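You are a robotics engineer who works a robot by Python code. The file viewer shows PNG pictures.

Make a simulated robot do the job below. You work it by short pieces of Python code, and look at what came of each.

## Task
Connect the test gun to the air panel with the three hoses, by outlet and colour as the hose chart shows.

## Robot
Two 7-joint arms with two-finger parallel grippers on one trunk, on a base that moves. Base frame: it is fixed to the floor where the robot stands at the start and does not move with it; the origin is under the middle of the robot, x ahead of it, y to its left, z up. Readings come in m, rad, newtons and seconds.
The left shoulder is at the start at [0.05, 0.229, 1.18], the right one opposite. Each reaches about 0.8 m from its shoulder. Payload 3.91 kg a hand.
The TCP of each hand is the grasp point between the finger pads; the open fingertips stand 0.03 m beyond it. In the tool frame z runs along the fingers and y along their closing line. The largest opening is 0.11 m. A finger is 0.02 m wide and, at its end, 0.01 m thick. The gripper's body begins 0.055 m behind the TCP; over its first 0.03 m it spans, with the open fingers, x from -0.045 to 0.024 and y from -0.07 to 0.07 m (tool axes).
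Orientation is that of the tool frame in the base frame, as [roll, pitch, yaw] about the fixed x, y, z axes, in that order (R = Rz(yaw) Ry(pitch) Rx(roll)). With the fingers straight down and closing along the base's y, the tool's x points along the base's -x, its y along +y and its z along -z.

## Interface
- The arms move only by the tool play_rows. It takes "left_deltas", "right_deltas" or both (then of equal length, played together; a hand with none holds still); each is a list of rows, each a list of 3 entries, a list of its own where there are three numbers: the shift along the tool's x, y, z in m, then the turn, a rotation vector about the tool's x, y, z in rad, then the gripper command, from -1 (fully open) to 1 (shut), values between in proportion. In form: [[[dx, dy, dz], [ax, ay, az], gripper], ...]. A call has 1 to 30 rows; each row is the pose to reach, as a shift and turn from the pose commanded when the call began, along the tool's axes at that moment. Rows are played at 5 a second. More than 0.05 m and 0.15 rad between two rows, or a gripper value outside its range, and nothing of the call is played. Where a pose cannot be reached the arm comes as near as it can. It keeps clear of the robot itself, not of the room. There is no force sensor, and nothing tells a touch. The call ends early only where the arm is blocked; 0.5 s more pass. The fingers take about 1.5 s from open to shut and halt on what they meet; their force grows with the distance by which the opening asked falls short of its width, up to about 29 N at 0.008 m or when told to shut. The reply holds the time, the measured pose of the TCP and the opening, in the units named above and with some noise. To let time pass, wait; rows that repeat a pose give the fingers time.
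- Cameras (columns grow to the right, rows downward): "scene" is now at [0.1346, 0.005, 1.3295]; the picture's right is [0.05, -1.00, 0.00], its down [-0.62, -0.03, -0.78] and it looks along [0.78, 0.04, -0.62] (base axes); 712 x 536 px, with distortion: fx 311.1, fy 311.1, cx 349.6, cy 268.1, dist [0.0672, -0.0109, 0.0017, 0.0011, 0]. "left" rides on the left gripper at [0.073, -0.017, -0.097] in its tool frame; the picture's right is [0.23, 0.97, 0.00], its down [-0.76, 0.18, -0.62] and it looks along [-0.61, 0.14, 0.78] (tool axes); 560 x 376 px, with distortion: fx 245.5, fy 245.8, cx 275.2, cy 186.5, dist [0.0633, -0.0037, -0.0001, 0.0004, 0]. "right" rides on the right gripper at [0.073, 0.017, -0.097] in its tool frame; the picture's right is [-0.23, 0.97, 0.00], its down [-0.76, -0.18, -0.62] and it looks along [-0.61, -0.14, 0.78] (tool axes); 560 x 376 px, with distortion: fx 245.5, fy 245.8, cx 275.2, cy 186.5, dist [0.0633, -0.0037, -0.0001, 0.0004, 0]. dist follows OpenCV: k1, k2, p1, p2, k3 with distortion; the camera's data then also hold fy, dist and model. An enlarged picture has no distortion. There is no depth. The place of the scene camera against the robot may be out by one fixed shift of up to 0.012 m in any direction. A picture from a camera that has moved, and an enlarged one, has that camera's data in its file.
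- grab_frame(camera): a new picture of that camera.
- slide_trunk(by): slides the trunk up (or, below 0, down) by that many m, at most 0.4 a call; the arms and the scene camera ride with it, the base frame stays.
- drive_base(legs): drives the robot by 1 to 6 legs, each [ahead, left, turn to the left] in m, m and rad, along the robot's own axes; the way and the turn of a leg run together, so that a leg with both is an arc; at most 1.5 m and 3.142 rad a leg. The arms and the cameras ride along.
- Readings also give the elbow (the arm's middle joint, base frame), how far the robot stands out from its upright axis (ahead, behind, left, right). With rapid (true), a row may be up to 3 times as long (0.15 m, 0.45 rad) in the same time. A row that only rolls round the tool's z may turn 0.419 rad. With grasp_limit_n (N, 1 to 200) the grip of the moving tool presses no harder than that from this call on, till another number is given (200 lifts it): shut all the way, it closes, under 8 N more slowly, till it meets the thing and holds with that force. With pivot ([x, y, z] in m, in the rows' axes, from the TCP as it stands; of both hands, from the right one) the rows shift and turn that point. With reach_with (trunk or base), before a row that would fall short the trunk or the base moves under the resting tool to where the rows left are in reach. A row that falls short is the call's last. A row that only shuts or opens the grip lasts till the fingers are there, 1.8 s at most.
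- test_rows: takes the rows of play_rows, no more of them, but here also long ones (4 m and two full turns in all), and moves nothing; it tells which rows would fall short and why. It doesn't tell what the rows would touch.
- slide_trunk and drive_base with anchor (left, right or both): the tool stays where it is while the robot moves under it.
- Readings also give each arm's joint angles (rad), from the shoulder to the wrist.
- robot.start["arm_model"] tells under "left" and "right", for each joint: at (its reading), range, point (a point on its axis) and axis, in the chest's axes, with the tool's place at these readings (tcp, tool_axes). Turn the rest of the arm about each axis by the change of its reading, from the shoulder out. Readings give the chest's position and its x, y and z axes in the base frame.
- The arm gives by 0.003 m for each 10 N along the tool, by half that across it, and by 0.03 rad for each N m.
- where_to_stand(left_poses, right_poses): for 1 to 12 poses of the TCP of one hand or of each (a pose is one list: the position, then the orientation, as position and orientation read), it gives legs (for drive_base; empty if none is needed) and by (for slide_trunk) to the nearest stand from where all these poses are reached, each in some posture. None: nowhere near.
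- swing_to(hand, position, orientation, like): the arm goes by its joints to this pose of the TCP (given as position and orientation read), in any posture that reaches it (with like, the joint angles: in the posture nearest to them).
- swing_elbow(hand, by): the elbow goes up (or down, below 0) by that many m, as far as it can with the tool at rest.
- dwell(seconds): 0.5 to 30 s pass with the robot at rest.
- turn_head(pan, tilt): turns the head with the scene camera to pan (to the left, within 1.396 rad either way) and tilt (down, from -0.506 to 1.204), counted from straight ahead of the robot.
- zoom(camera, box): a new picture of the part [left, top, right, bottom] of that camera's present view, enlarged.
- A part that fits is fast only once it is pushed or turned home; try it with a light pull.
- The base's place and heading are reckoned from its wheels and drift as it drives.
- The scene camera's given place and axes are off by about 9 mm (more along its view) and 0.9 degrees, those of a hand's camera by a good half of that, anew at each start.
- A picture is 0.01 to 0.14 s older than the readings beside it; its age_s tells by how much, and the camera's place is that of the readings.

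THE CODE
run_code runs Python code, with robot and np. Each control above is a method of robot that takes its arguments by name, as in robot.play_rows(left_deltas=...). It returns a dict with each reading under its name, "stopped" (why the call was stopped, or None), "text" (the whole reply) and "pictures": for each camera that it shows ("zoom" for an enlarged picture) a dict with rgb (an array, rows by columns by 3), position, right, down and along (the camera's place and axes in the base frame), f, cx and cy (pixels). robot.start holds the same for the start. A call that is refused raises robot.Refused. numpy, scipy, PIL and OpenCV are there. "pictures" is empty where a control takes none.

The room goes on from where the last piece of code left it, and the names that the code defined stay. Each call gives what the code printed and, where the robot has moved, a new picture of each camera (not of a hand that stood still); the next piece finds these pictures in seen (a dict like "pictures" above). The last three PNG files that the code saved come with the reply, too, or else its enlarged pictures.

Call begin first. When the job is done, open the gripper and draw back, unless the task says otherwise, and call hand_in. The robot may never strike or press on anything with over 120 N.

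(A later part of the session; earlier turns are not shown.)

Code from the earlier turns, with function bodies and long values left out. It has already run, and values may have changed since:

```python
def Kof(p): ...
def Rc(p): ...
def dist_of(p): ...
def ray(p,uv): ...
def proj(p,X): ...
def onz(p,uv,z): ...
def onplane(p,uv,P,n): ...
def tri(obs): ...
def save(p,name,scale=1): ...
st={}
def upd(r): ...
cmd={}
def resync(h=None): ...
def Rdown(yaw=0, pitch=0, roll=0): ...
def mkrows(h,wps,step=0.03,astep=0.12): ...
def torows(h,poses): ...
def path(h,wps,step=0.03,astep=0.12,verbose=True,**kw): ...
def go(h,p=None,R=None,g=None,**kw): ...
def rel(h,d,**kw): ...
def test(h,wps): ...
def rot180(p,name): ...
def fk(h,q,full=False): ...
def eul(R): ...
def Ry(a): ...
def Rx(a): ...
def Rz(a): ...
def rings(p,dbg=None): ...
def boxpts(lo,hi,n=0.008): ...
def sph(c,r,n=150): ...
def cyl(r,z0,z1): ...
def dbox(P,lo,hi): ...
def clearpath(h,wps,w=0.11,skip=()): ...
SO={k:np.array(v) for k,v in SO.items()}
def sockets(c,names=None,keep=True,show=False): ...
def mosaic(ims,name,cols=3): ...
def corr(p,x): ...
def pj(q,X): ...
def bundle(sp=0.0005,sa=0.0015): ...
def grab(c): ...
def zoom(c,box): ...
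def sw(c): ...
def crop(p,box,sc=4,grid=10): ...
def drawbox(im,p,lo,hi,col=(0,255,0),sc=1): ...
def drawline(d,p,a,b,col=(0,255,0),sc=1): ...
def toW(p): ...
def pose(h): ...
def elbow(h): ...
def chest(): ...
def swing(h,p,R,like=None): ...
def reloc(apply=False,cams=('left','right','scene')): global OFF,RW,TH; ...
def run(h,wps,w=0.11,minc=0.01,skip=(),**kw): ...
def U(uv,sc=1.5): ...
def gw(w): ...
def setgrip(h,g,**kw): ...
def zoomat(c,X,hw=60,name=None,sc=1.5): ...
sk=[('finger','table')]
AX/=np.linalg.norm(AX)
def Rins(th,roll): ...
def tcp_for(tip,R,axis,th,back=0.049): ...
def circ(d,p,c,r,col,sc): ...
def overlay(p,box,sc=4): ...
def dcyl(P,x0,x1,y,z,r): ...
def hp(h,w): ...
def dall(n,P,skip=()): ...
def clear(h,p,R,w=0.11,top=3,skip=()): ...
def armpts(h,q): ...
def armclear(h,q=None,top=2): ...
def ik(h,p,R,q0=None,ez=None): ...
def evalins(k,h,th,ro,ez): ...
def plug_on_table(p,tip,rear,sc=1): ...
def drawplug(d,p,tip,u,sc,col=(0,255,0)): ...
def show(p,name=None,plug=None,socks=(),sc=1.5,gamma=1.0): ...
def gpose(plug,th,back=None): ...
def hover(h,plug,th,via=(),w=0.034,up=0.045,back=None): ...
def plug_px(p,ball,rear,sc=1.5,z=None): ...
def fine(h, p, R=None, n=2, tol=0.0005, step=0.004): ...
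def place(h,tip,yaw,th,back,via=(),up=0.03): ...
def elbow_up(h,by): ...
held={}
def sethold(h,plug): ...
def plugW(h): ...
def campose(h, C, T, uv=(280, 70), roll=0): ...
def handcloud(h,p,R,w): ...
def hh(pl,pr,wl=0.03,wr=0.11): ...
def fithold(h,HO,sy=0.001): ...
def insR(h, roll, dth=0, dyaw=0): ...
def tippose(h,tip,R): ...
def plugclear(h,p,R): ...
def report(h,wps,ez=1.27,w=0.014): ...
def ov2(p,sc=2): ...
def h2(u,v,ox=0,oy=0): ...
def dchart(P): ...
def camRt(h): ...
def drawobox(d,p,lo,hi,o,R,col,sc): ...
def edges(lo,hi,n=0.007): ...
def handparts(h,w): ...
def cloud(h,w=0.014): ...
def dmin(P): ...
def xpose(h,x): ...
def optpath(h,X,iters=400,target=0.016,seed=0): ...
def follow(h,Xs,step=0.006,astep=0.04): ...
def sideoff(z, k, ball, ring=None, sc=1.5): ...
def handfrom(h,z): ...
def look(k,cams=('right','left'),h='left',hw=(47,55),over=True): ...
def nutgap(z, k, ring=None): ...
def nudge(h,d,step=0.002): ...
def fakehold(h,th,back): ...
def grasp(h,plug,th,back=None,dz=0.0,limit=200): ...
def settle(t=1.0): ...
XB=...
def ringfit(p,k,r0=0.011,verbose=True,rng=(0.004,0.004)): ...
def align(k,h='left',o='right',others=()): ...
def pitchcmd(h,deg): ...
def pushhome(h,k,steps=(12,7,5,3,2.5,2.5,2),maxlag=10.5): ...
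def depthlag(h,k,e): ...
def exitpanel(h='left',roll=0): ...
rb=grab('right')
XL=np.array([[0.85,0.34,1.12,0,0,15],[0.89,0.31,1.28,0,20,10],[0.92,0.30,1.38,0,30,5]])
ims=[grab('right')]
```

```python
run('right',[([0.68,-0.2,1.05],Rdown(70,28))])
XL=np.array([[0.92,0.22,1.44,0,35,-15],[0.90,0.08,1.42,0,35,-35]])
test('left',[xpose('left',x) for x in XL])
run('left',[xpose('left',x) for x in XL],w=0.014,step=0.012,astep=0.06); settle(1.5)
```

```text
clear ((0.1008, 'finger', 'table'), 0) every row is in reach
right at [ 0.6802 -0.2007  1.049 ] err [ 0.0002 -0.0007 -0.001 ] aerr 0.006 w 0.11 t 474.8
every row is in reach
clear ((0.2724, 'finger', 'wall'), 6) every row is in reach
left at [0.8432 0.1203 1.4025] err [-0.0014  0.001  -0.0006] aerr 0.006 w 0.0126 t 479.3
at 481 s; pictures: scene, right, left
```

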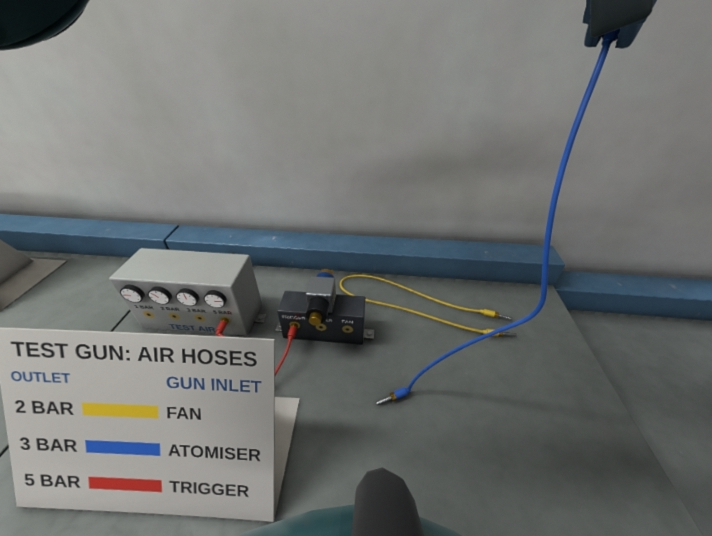

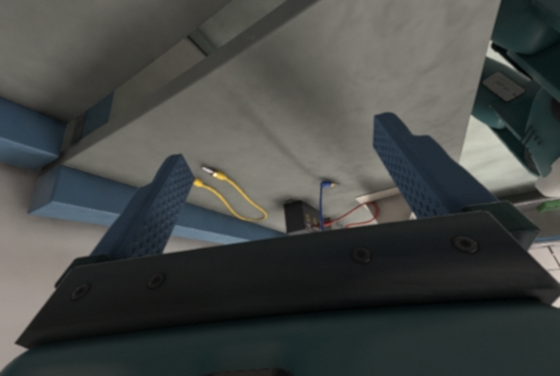

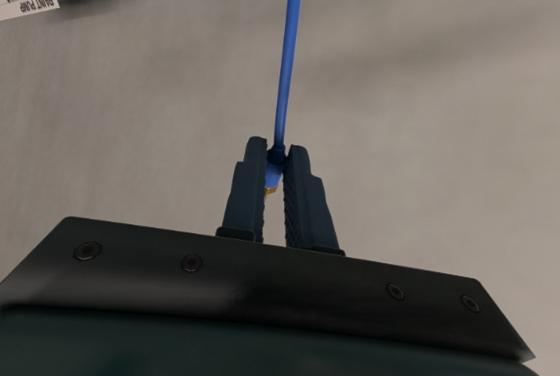

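```python
k='B3'
XB3=XB.copy(); XB3[:,:3]+=SO['B3']-SO['B5']
XL=np.array([[0.88,0.28,1.34,0,20,0],[0.85,0.45,1.22,0,0,10],[0.84,0.58,1.11,0,-15,5],XB3[0]])
print(clearpath('left',[xpose('left',x) for x in XL],0.014,sk)); ims=[]
for x in XL:
    follow('left',[x],step=0.012,astep=0.06); ims.append(grab('scene'))
mosaic(ims,'a.png',2)
report('left',[xpose('left',x) for x in XB3])
```

```text
((0.061, 'finger', 'chart'), 46)
tip [0.8813 0.2807 1.3385] want [0.88 0.28 1.34] [(0.2703, 'finger', 'chart')] [(0.3108, 'elb', 'chart')] elb [0.6453 0.5752 1.4634]
tip [0.852  0.4481 1.2173] want [0.85 0.45 1.22] [(0.134, 'finger', 'chart')] [(0.2473, 'elb', 'chart')] elb [0.6285 0.7097 1.3952]
tip [0.8393 0.5796 1.1094] want [0.84 0.58 1.11] [(0.0623, 'finger', 'chart')] [(0.2017, 'elb', 'chart')] elb [0.569  0.7891 1.3259]
tip [0.8504 0.654  1.0292] want [0.8504 0.6549 1.0299] [(0.0721, 'finger', 'chart')] [(0.1461, 'fore', 'chart')] elb [0.5528 0.8047 1.2931]
[0.798 0.655 1.076] [(0.0719, 'finger', 'chart'), (0.0727, 'body', 'chart')] (0.0455, 'plug', 'gB3') [(0.1364, 'fore', 'chart')] e0.0
[0.808 0.662 1.032] [(0.0433, 'cam', 'chart'), (0.0645, 'finger', 'gB3')] (0.0232, 'plug', 'gB3') [(0.1117, 'fore', 'chart')] e0.0
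[0.82  0.671 0.974] [(0.0211, 'box', 'panel'), (0.0231, 'cam', 'chart')] (0.0219, 'plug', 'panel') [(0.0813, 'fore', 'chart')] e0.0
[0.816 0.672 0.927] [(0.0216, 'box', 'gB3'), (0.0236, 'box', 'gB2')] (0.0175, 'plug', 'panel') [(0.0391, 'fore', 'chart')] e0.0
[0.82  0.666 0.935] [(0.0159, 'cam', 'chart'), (0.0269, 'ball', 'chart')] (0.0067, 'plug', 'panel') [(0.0108, 'wj', 'chart')] e0.0
at 496 s; pictures: scene, left, a.png
```

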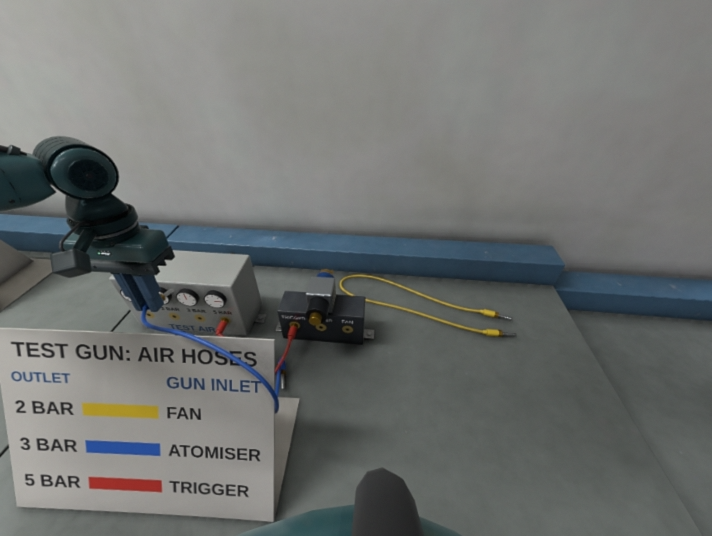

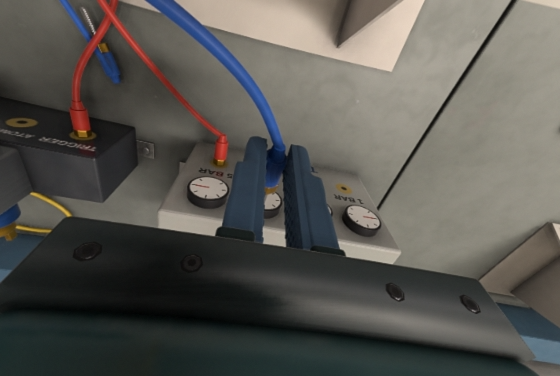

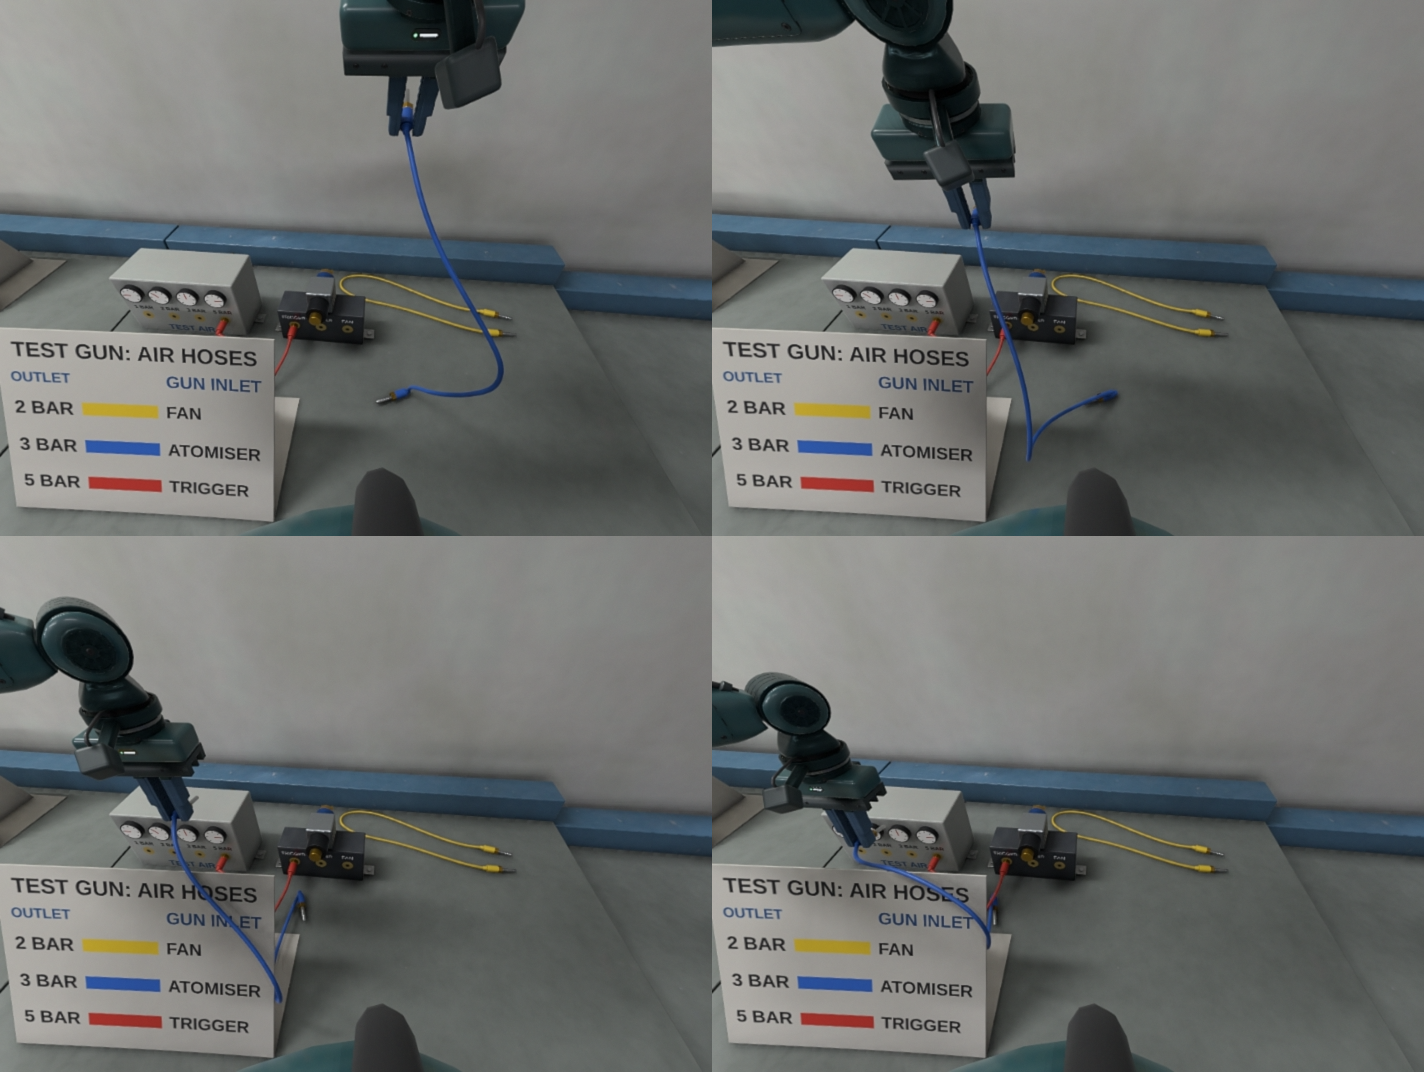

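```python
ims=[]
for x in [[0.84,0.58,1.13,0,-12,5],[0.86,0.47,1.22,0,0,0],[0.87,0.30,1.27,0,15,-10],[0.87,0.18,1.25,0,15,-20]]:
    follow('left',[np.array(x)],step=0.01,astep=0.06); ims.append(grab('scene'))
mosaic(ims,'a.png',2)
```

```text
tip [0.8393 0.5794 1.1285] want [0.84 0.58 1.13] [(0.0702, 'finger', 'chart')] [(0.21, 'elb', 'chart')] elb [0.5629 0.7927 1.3247]
tip [0.8605 0.4688 1.218 ] want [0.86 0.47 1.22] [(0.1396, 'finger', 'chart')] [(0.2404, 'elb', 'chart')] elb [0.611  0.7372 1.382 ]
tip [0.8708 0.3001 1.2694] want [0.87 0.3  1.27] [(0.2029, 'finger', 'chart')] [(0.2717, 'elb', 'chart')] elb [0.6602 0.6262 1.4312]
tip [0.8694 0.1806 1.2479] want [0.87 0.18 1.25] [(0.2485, 'body', 'chart')] [(0.2577, 'elb', 'chart')] elb [0.6829 0.535  1.4154]
at 512 s; pictures: scene, left, a.png
```

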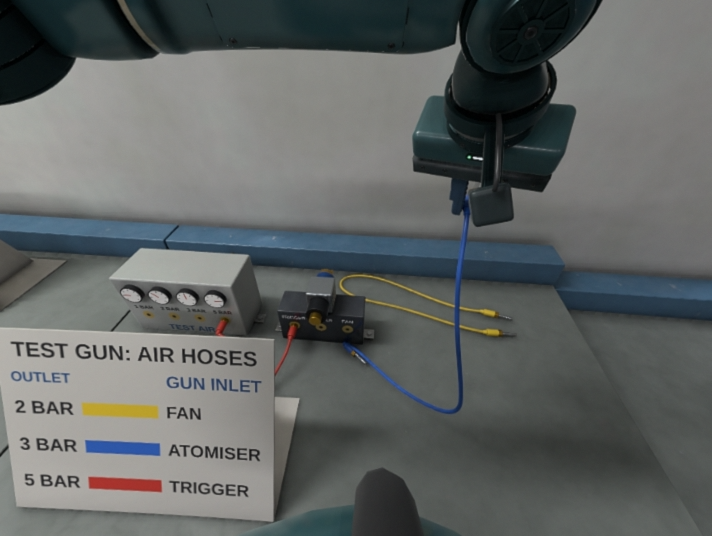

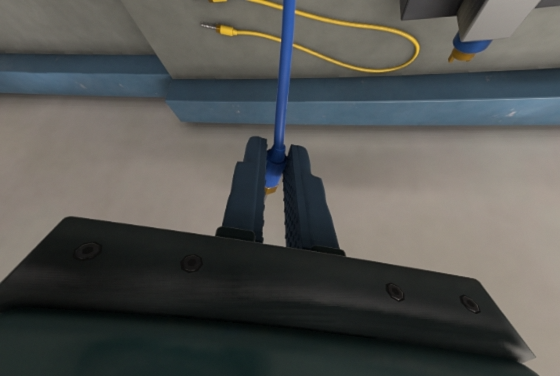

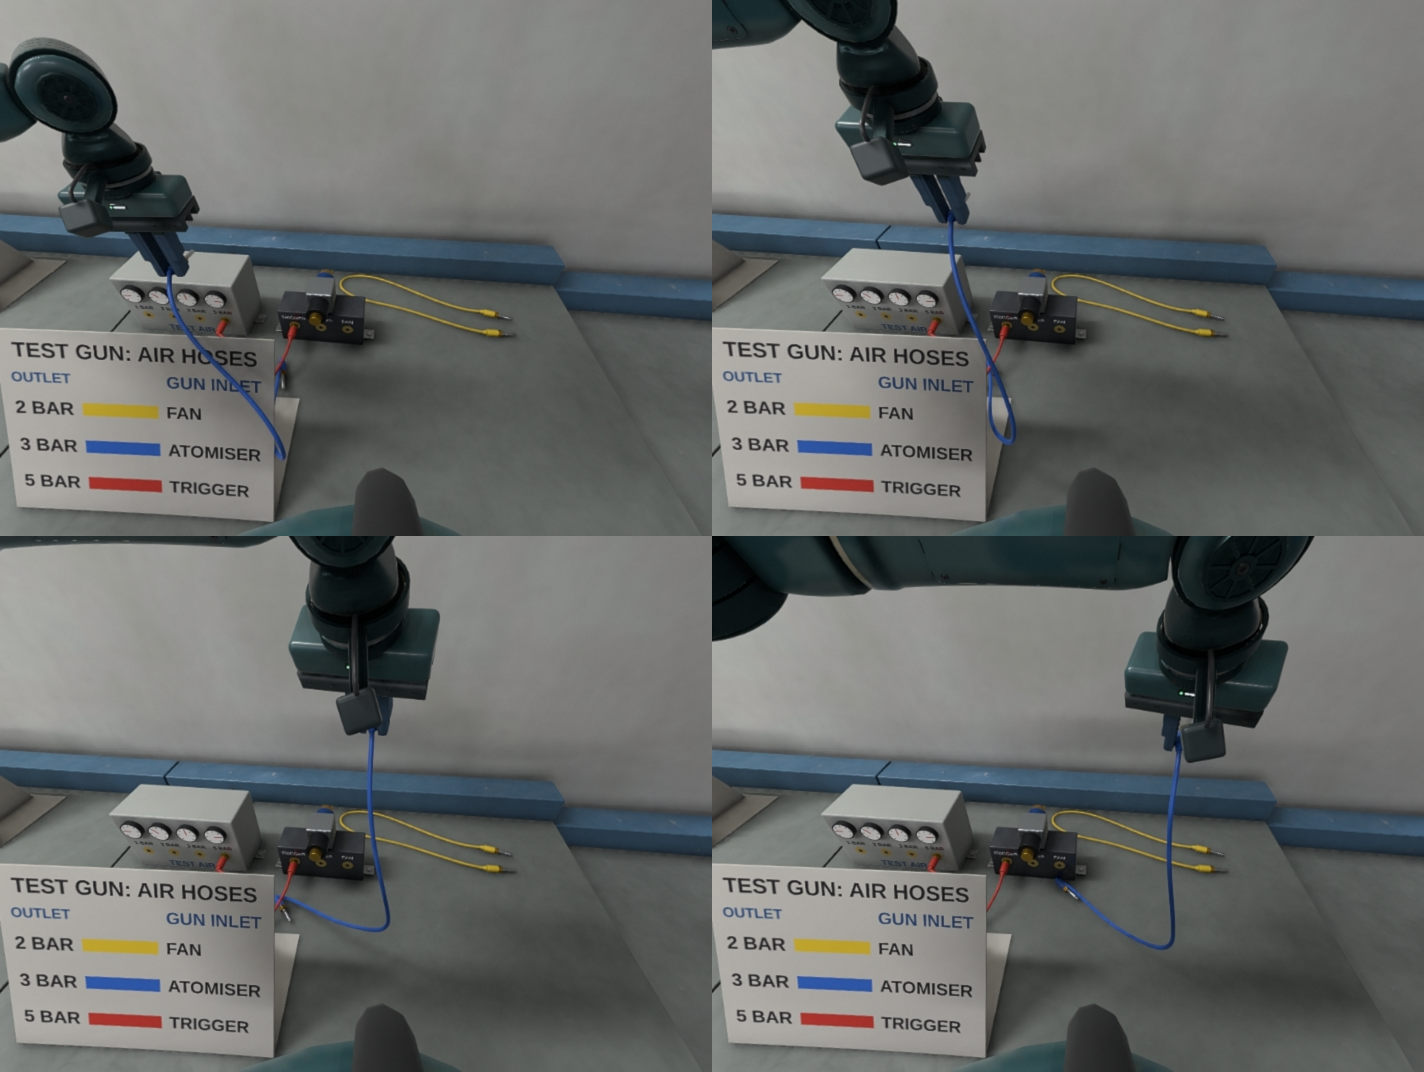

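```python
z0=zoomat('scene',[0.85,0.32,0.87],60)
XL=np.array([[0.87,0.16,1.42,0,35,-25],[0.86,0.18,1.60,0,50,-25]])
run('left',[xpose('left',x) for x in XL],w=0.014,step=0.012,astep=0.06); settle(2)
z1=zoomat('scene',[0.82,0.22,0.92],100); mosaic([z0,z1],'a.png')
```

```text
clear ((0.2582, 'body', 'chart'), 0) every row is in reach
left at [0.8049 0.2067 1.5659] err [ 0.0002  0.0004 -0.0002] aerr 0.003 w 0.0126 t 517.7
at 520 s; pictures: scene, left, a.png
```

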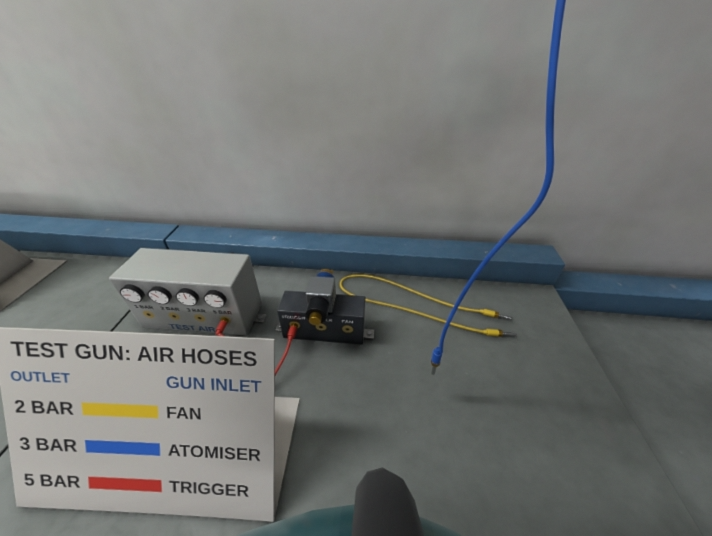

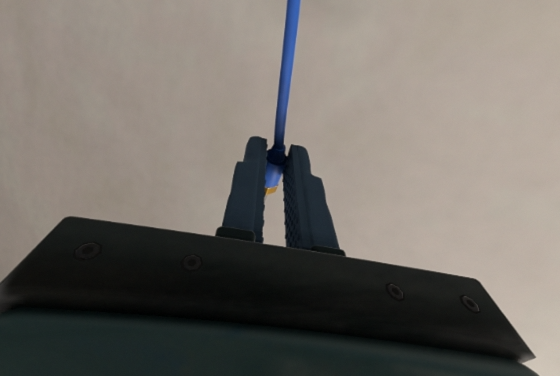

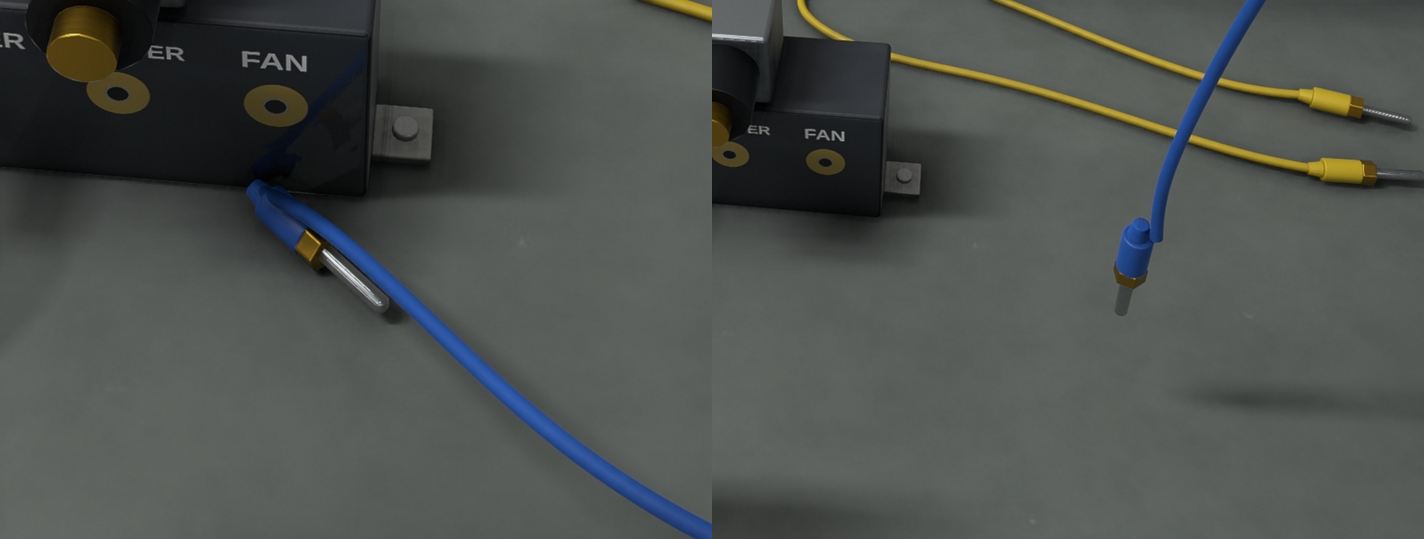

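```python
XL=np.array([[0.90,0.19,1.55,0,45,-25],[0.88,0.13,1.42,0,35,-25],[0.84,0.12,1.28,0,20,-15],[0.79,0.16,1.12,0,5,5]]); ims=[]
test('left',[xpose('left',x) for x in XL])
for x in XL:
    follow('left',[x],step=0.012,astep=0.06); ims.append(grab('scene'))
mosaic(ims,'a.png',2)
```

```text
every row is in reach
tip [0.9001 0.1886 1.5485] want [0.9  0.19 1.55] [(0.2823, 'finger', 'wall')] [(0.3376, 'elb', 'chart')] elb [0.6276 0.5556 1.4848]
tip [0.8828 0.1302 1.4195] want [0.88 0.13 1.42] [(0.3045, 'finger', 'wall')] [(0.3095, 'elb', 'chart')] elb [0.6521 0.5142 1.4619]
tip [0.8414 0.1205 1.2791] want [0.84 0.12 1.28] [(0.2991, 'body', 'chart')] [(0.2817, 'elb', 'chart')] elb [0.6624 0.4706 1.435 ]
tip [0.7915 0.1596 1.1188] want [0.79 0.16 1.12] [(0.2243, 'body', 'chart')] [(0.2251, 'elb', 'chart')] elb [0.6885 0.4435 1.3818]
at 535 s; pictures: scene, left, a.png
```

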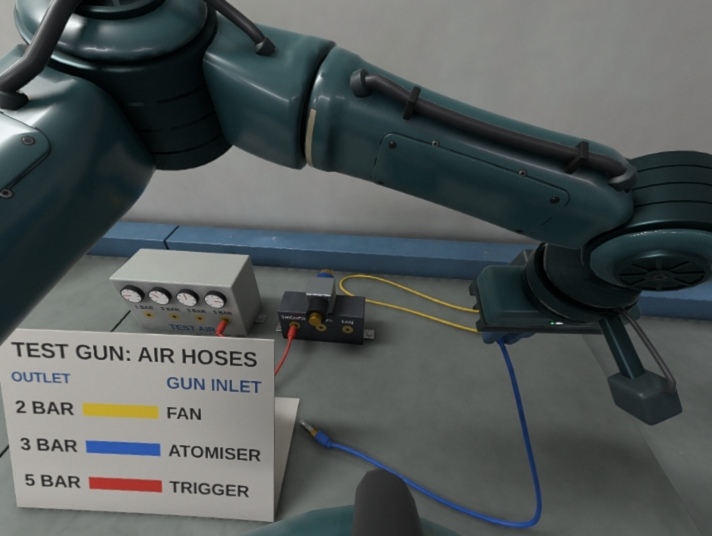

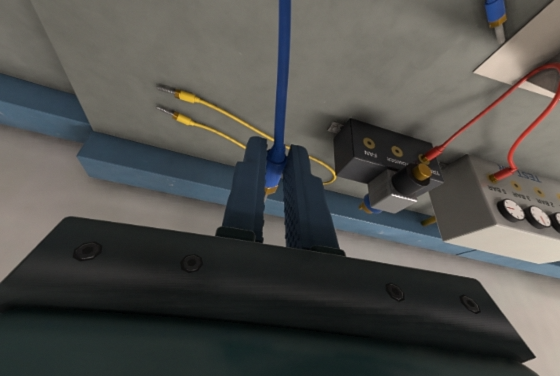

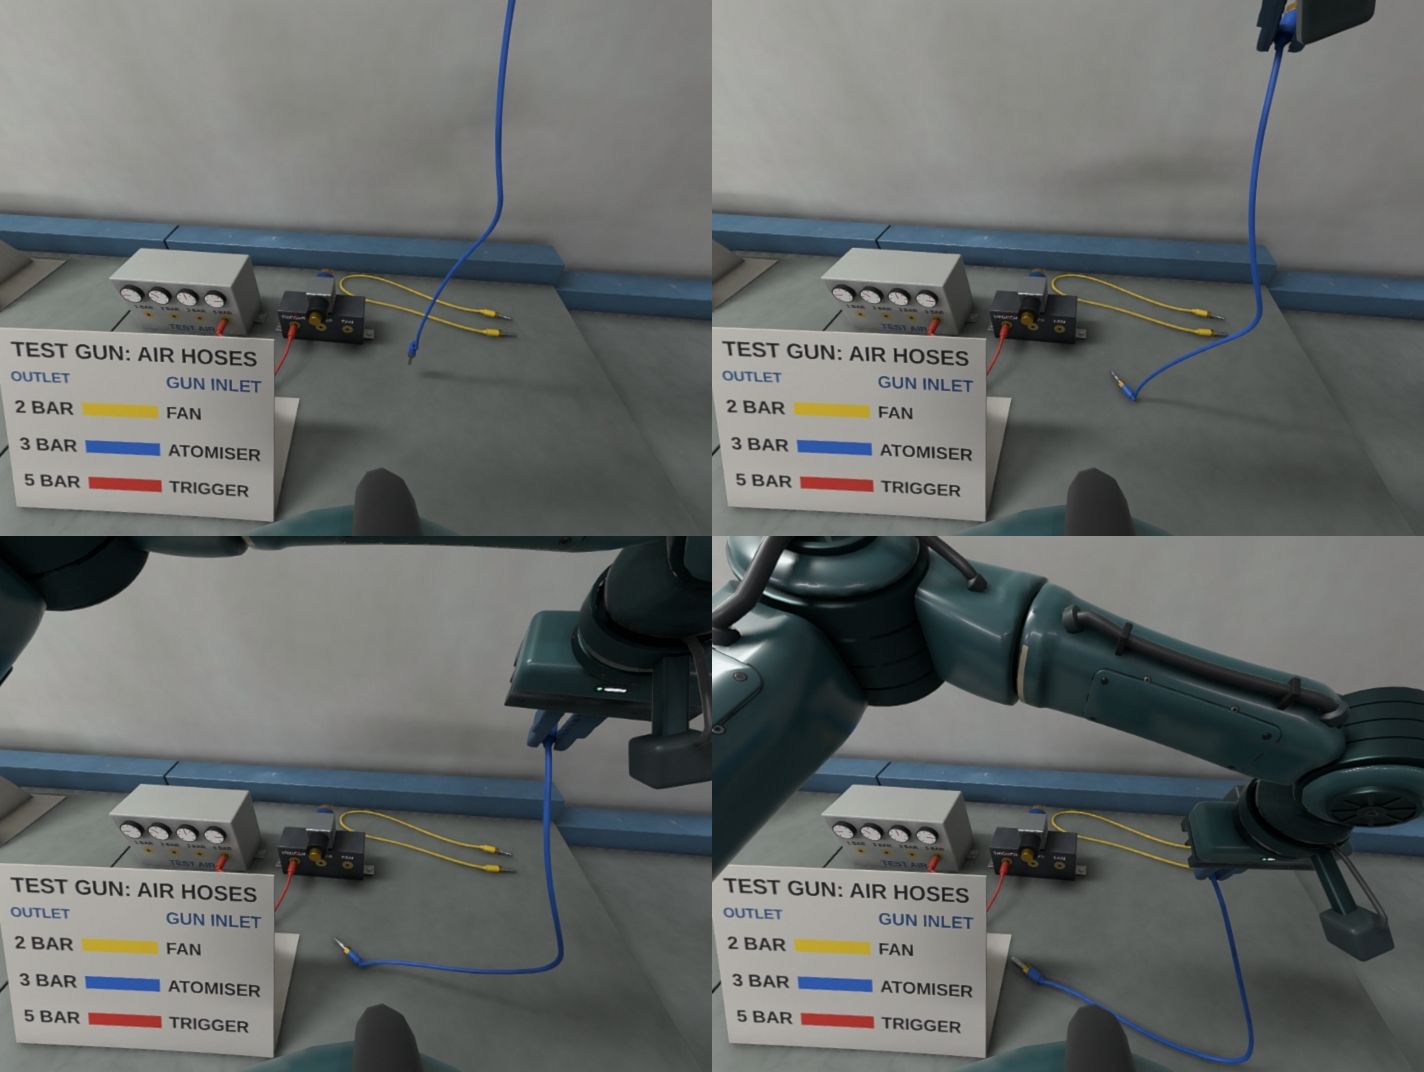

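```python
XL=np.array([[0.88,0.17,1.0,0,0,5],[0.91,0.18,0.92,0,0,10],[0.91,0.18,0.869,0,0,10]]); ims=[]
t=test('left',[xpose('left',x) for x in XL]); report('left',[xpose('left',x) for x in XL],ez=1.24)
if 'every row' in t['text']:
    for x in XL: follow('left',[x],step=0.01,astep=0.06)
```

```text
every row is in reach
[0.815 0.165 1.025] [(0.1325, 'finger', 'table'), (0.1767, 'body', 'gun')] (0.139, 'plug', 'table') [(0.0812, 'elb', 'chart')] e0.0
[0.846 0.169 0.945] [(0.0525, 'finger', 'table'), (0.1092, 'body', 'gun')] (0.059, 'plug', 'table') [(0.0814, 'elb', 'chart')] e0.0
[0.846 0.169 0.894] [(0.0015, 'finger', 'table'), (0.0793, 'body', 'table')] (0.008, 'plug', 'table') [(0.0852, 'elb', 'chart')] e0.0
tip [0.8818 0.1704 0.9997] want [0.88 0.17 1.  ] [(0.1321, 'finger', 'table')] [(0.139, 'elb', 'chart')] elb [0.7095 0.4405 1.2985]
tip [0.91   0.1807 0.9195] want [0.91 0.18 0.92] [(0.0521, 'finger', 'table')] [(0.0862, 'elb', 'chart')] elb [0.7036 0.4219 1.2454]
tip [0.9104 0.1801 0.8682] want [0.91  0.18  0.869] [(0.0008, 'finger', 'table')] [(0.0464, 'elb', 'chart')] elb [0.6929 0.414  1.2   ]
at 547 s; pictures: scene, left
```

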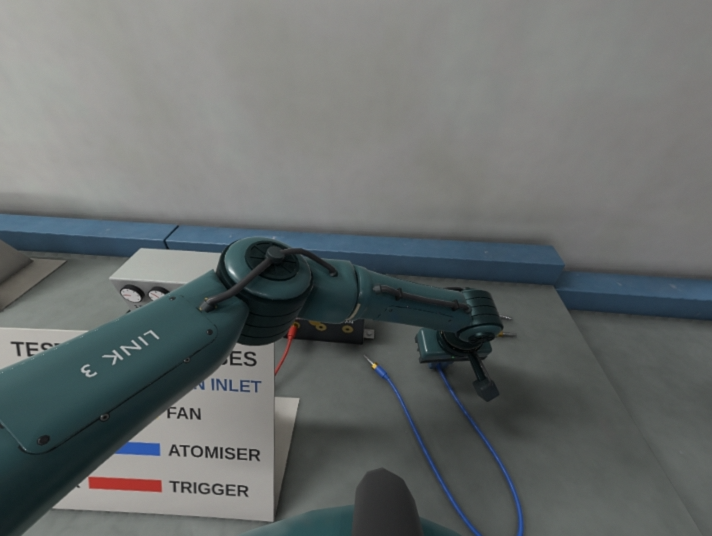

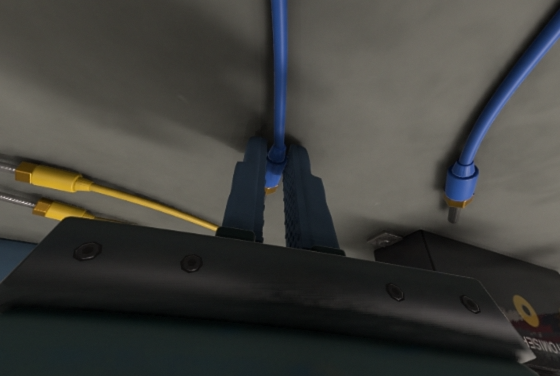

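```python
setgrip('left',gw(0.03)); rel('left',[0,0,0.06],step=0.015)
run('left',[([0.84,0.3,1.12],Rdown(0,12)),([0.82,0.62,1.2],Rdown(0,5))],w=0.03); settle(0.5)
zs=zoomat('scene',[0.86,0.22,0.868],80,'a.png',1.5)
for th,back in ((15,0.053),(16,0.056),(20,0.056)):
    fakehold('right',th,back)
    for ro in (55,62,68):
        print(th,back,ro); report('right',[tippose('right',SO['ATO']+AX*0.031,insR('right',ro))],w=0.022,ez=1.2)
```

```text
left width 0.0295
left at [0.8451 0.1687 0.9531] err [-0.0005 -0.0004 -0.001 ] aerr 0.005 w 0.0295 t 549.2
clear ((0.0707, 'finger', 'table'), 0) every row is in reach
left at [0.8223 0.6195 1.1986] err [ 0.0023 -0.0005 -0.0014] aerr 0.005 w 0.0295 t 553.7
15 0.053 55
[0.858 0.387 0.924] [(0.003, 'box', 'gun'), (0.0062, 'finger', 'barrel')] (-0.0255, 'plug', 'gun') [(0.1096, 'wj', 'gun')] e0.0
15 0.053 62
[0.858 0.386 0.922] [(0.0016, 'box', 'gun'), (0.0104, 'finger', 'barrel')] (-0.0255, 'plug', 'gun') [(0.097, 'wj', 'table')] e0.0
15 0.053 68
[0.858 0.385 0.919] [(0.0018, 'box', 'gun'), (0.0111, 'body', 'table')] (-0.0255, 'plug', 'gun') [(0.0772, 'wj', 'table')] e0.0
16 0.056 55
[0.854 0.387 0.924] [(0.0062, 'finger', 'barrel'), (0.0066, 'box', 'gun')] (-0.0255, 'plug', 'gun') [(0.1074, 'wj', 'gun')] e0.0
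16 0.056 62
[0.854 0.386 0.922] [(0.006, 'box', 'gun'), (0.0104, 'finger', 'barrel')] (-0.0255, 'plug', 'gun') [(0.0966, 'wj', 'table')] e0.0
16 0.056 68
[0.854 0.385 0.919] [(0.0061, 'box', 'gun'), (0.0108, 'body', 'table')] (-0.0255, 'plug', 'gun') [(0.0769, 'wj', 'table')] e0.0
20 0.056 55
[0.853 0.387 0.924] [(0.0062, 'finger', 'barrel'), (0.0135, 'box', 'gun')] (-0.0255, 'plug', 'gun') [(0.1163, 'wj', 'table')] e0.0
20 0.056 62
[0.852 0.386 0.922] [(0.0104, 'finger', 'barrel'), (0.0131, 'box', 'gun')] (-0.0255, 'plug', 'gun') [(0.1029, 'wj', 'table')] e0.0
20 0.056 68
[0.852 0.385 0.919] [(0.0098, 'body', 'table'), (0.0132, 'box', 'gun')] (-0.0255, 'plug', 'gun') [(0.0754, 'wj', 'table')] e0.0
at 554 s; pictures: scene, left, a.png
```

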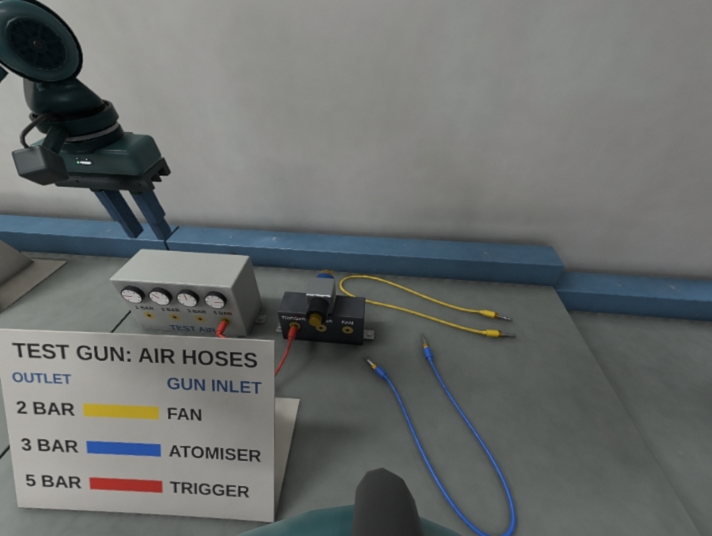

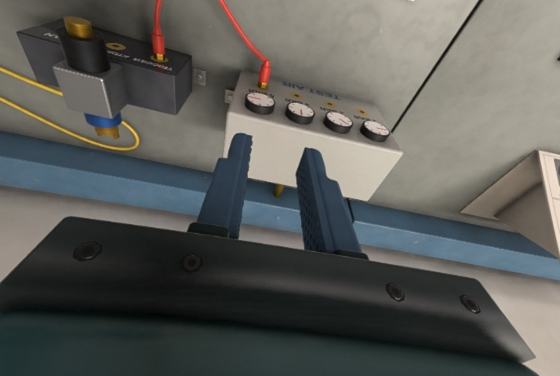

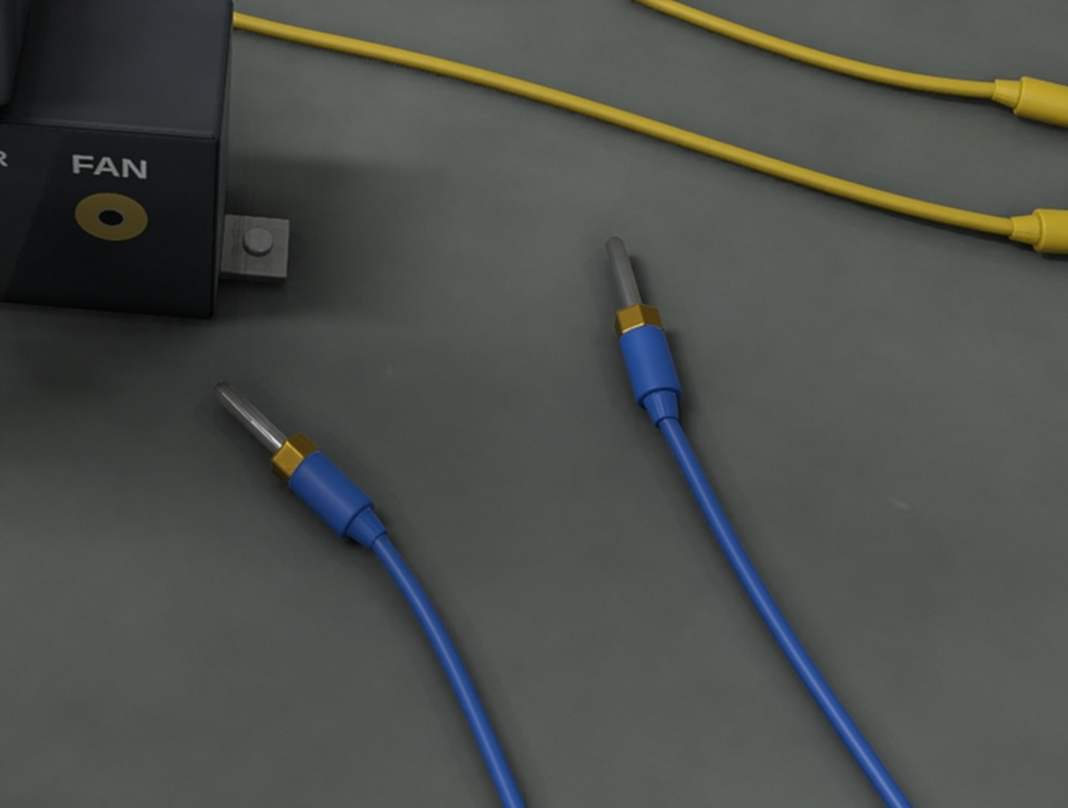

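```python
bB=plug_px(zs,(224,391),(357,520)); bA=plug_px(zs,(615,246),(657,394))
p,R=gpose(bB,18,0.056); print(clear('right',p,R,0.034,3,sk))
z=hover('right',bB,18,via=[([0.76,0.15,1.02],Rdown(50,18))],back=0.056,w=0.03)
```

```text
tip [0.8603 0.3169 0.8675] len 0.0570 (0.057) yaw 46.0
tip [0.9284 0.1923 0.8675] len 0.0558 (0.057) yaw 8.6
[(0.0632, 'box', 'gun'), (0.066, 'finger', 'gun'), (0.077, 'body', 'table')]
right width 0.0297
clear ((0.0455, 'finger', 'table'), 44) every row is in reach
right at [0.815  0.2719 0.9376] err [-0.0005  0.0013 -0.0005] aerr 0.006 w 0.0297 t 560.5
arm [(0.161, 'wj', 'chart'), (0.1879, 'wj', 'gun')] q [1.203, 0.466, -1.585, 1.745, 1.058, -1.18, 0.531] elbow [ 0.6736 -0.0509  1.1614]
at 561 s; pictures: scene, right, a.png
```

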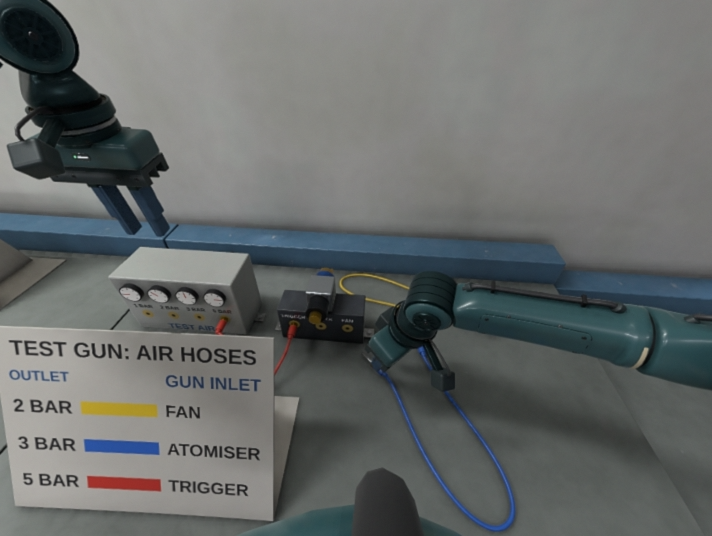

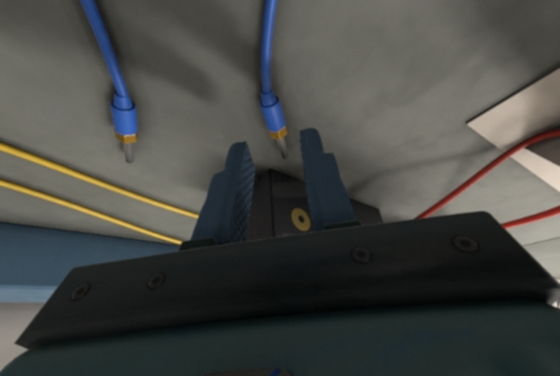

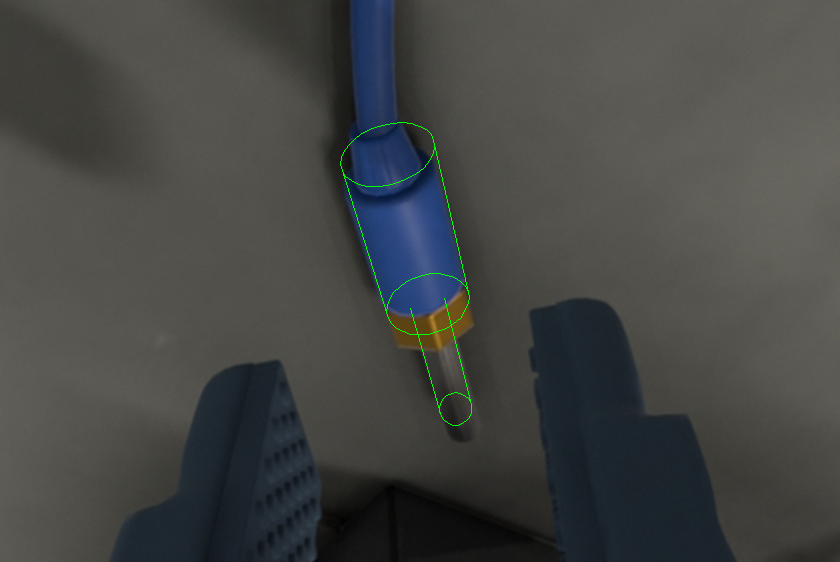

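```python
bB=plug_px(z,(462,426),(390,180)); settle(2)
z=zoomat('right',bB[0]-bB[1]*0.035,90); show(z,'a.png',bB,gamma=0.7)
```

```text
tip [0.8634 0.3207 0.8675] len 0.0576 (0.057) yaw 47.0
at 563 s; pictures: scene, a.png
```

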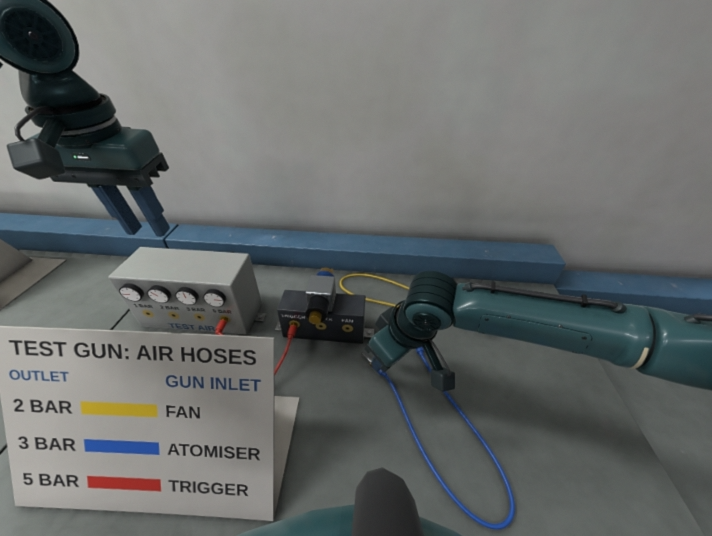

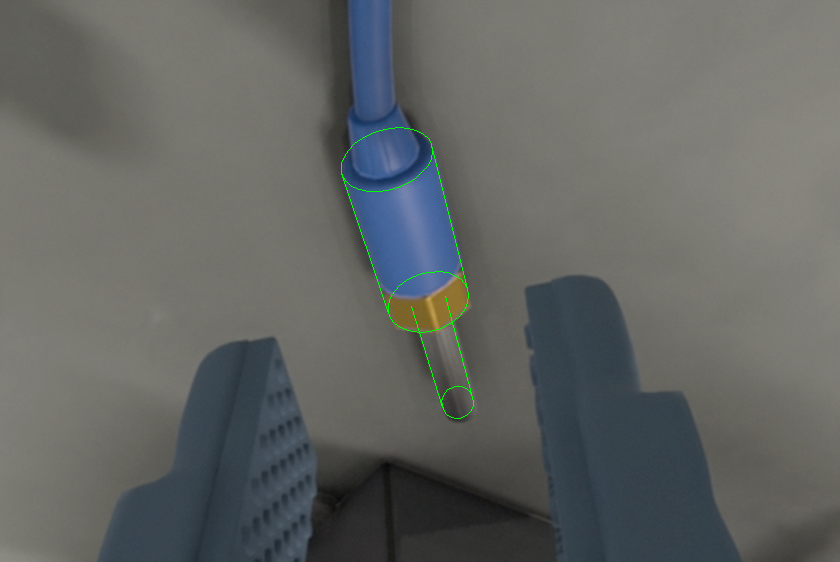

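```python
bB=(bB[0]+bB[1]*0.002,bB[1])
z=grasp('right',bB,18,back=0.056,dz=-0.0003)
k='ATO'
XA=np.array([[0.855,0.32,0.91,0,0,45],[0.85,0.35,0.925,35,0,20],[0.855,0.385,0.92,62,0,0]])
print(clearpath('right',[xpose('right',x) for x in XA],0.014,sk)); test('right',[xpose('right',x) for x in XA]+[xpose('right',np.r_[SO[k]+AX*0.04,62,0,0])])
report('right',[xpose('right',x) for x in XA],ez=1.16)
```

```text
right at [0.8216 0.2757 0.8936] err [0.0008 0.0006 0.0008] aerr 0.006 w 0.0297 t 565.8
tcp [0.8215 0.2758 0.8935] want [0.8208 0.2751 0.8928] [(0.1479, 'wj', 'gun')]
right width 0.0123
(array([-0.0534, -0.    ,  0.044 ]), array([-0.9511,  0.    ,  0.309 ]))
((0.0302, 'body', 'table'), 26)
every row is in reach
[0.809 0.275 0.935] [(0.0427, 'finger', 'table'), (0.0869, 'box', 'gun')] (0.0337, 'plug', 'gun') [(0.1557, 'wj', 'chart')] e0.0
[0.794 0.315 0.946] [(0.0491, 'finger', 'table'), (0.0774, 'finger', 'nozzle')] (0.0393, 'plug', 'gun') [(0.1819, 'wj', 'gun')] e0.0
[0.791 0.363 0.932] [(0.0302, 'body', 'table'), (0.041, 'finger', 'table')] (0.0345, 'plug', 'gun') [(0.1057, 'wj', 'table')] e0.0
at 568 s; pictures: scene, right, a.png
```

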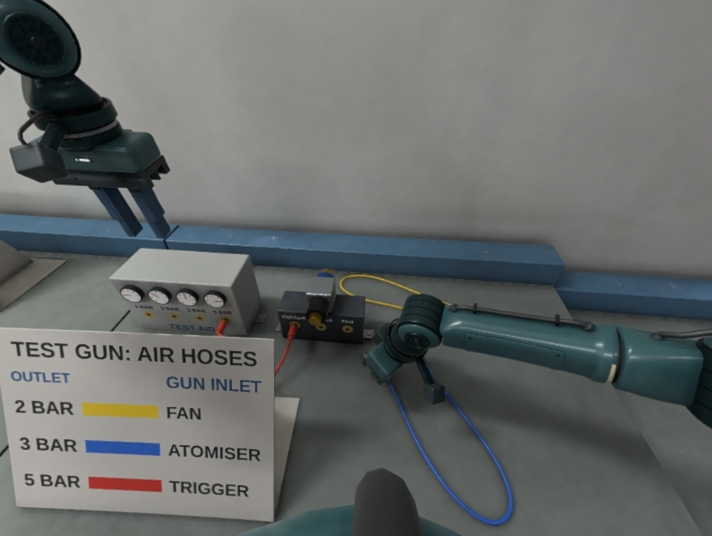

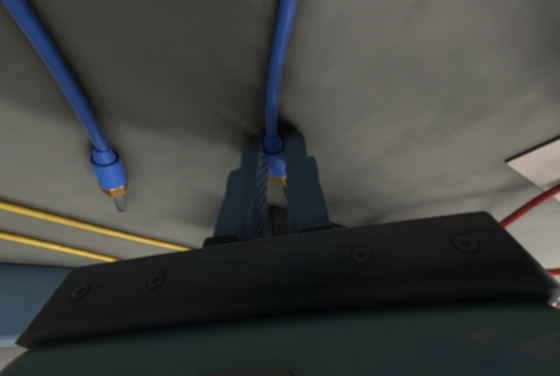

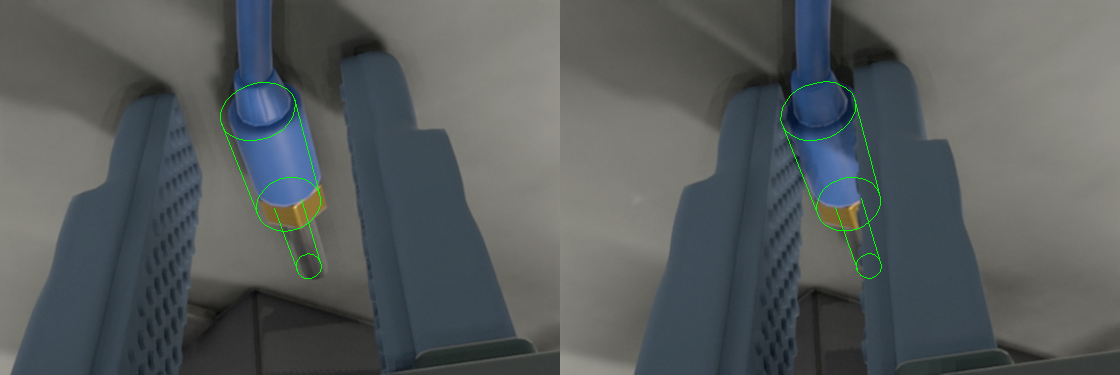

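```python
follow('right',XA,step=0.01,astep=0.07); print(st['right_joint angles'])
best=[]
for ro in (-60,-30,0,30,60):
    v=campose('left',[0.815,0.55,1.12],SO[k]-AX*0.02,uv=(270,70),roll=ro); q,e,el=ik('left',*v,ez=1.3)
    print(ro,np.round(v[0],3),clear('left',*v,0.03,1),hh(v,cmd['right'],0.03,0.014),np.round(q,1),'e%.2f'%e,armclear('left',q,1))
```

```text
tip [0.8556 0.3204 0.91  ] want [0.855 0.32  0.91 ] [(0.0428, 'finger', 'table')] [(0.1554, 'wj', 'chart')] elb [ 0.6743 -0.048   1.1606]
tip [0.8495 0.3502 0.9241] want [0.85  0.35  0.925] [(0.0481, 'finger', 'table')] [(0.1811, 'wj', 'gun')] elb [ 0.6399 -0.0718  1.1163]
tip [0.8557 0.3851 0.9206] want [0.855 0.385 0.92 ] [(0.0308, 'body', 'table')] [(0.1161, 'wj', 'table')] elb [ 0.5844 -0.0554  1.0483]
[0.637, 0.48, -1.223, 1.719, 0.997, -0.435, 1.141]
-60 [0.887 0.496 1.037] [(0.0332, 'body', 'panel')] 0.128 [ 1.8  0.8 -2.1  1.4  2.4 -1.   0. ] e0.00 [(0.129, 'fore', 'chart')]
-30 [0.881 0.474 1.051] [(0.0396, 'finger', 'head')] 0.119 [ 1.7  0.8 -2.   1.5  2.1 -1.  -0.2] e0.00 [(0.1376, 'fore', 'chart')]
0 [0.864 0.456 1.058] [(0.0388, 'finger', 'head')] 0.099 [ 1.7  0.8 -1.9  1.7  1.9 -1.  -0.4] e0.00 [(0.1387, 'fore', 'chart')]
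30 [0.839 0.447 1.058] [(0.0364, 'body', 'chart')] 0.09 [ 1.8  0.9 -1.9  1.9  1.6 -0.9 -0.7] e0.00 [(0.1171, 'wj', 'chart')]
60 [0.814 0.449 1.051] [(0.0032, 'body', 'chart')] 0.085 [ 1.8  0.9 -2.   2.1  1.4 -0.8 -1. ] e0.00 [(0.0857, 'wj', 'chart')]
at 576 s; pictures: scene, right
```

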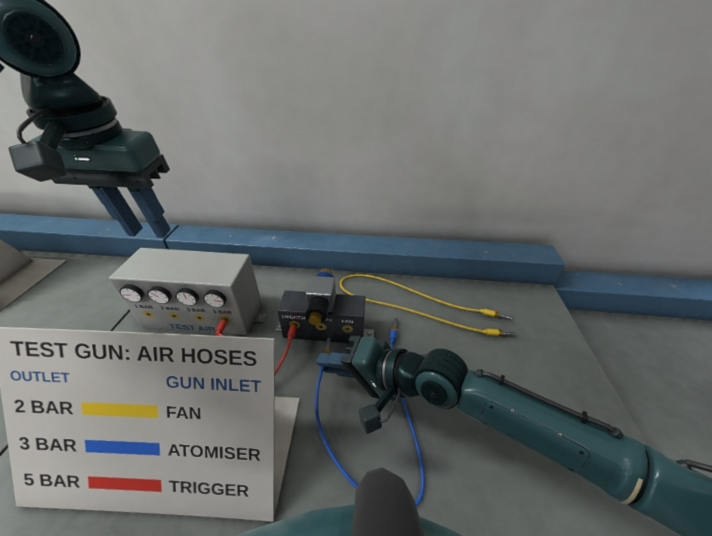

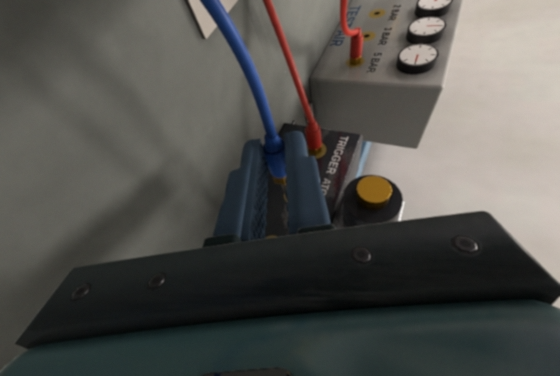

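```python
v=campose('left',[0.815,0.56,1.135],SO[k]-AX*0.02,uv=(270,70),roll=-15)
run('left',[(v[0]+[0,0.03,0.08],v[1]),v],w=0.03); settle(0.7); print(armclear('left'))
tip,u=plugW('right')
zl=zoomat('left',tip-u*0.025,47); zs=zoomat('scene',tip-u*0.025,60); zr=zoomat('right',tip-u*0.025,55)
pr,Rr=handfrom('right',zr)
mosaic([show(zl,None,plugW('right'),[k],gamma=0.7),show(zs,None,plugW('right'),[k],gamma=0.7,sc=1.05),show(zr,None,(pr+Rr@held['right'][0],Rr@held['right'][1]),[k],gamma=0.7)],'a.png',2)
```

```text
clear ((0.0554, 'finger', 'head'), 25) every row is in reach
left at [0.8728 0.471  1.0674] err [ 0.0011 -0.002  -0.0025] aerr 0.005 w 0.0295 t 581.0
[(0.1205, 'elb', 'chart'), (0.1226, 'fore', 'chart')]
at 582 s; pictures: scene, left, a.png
```

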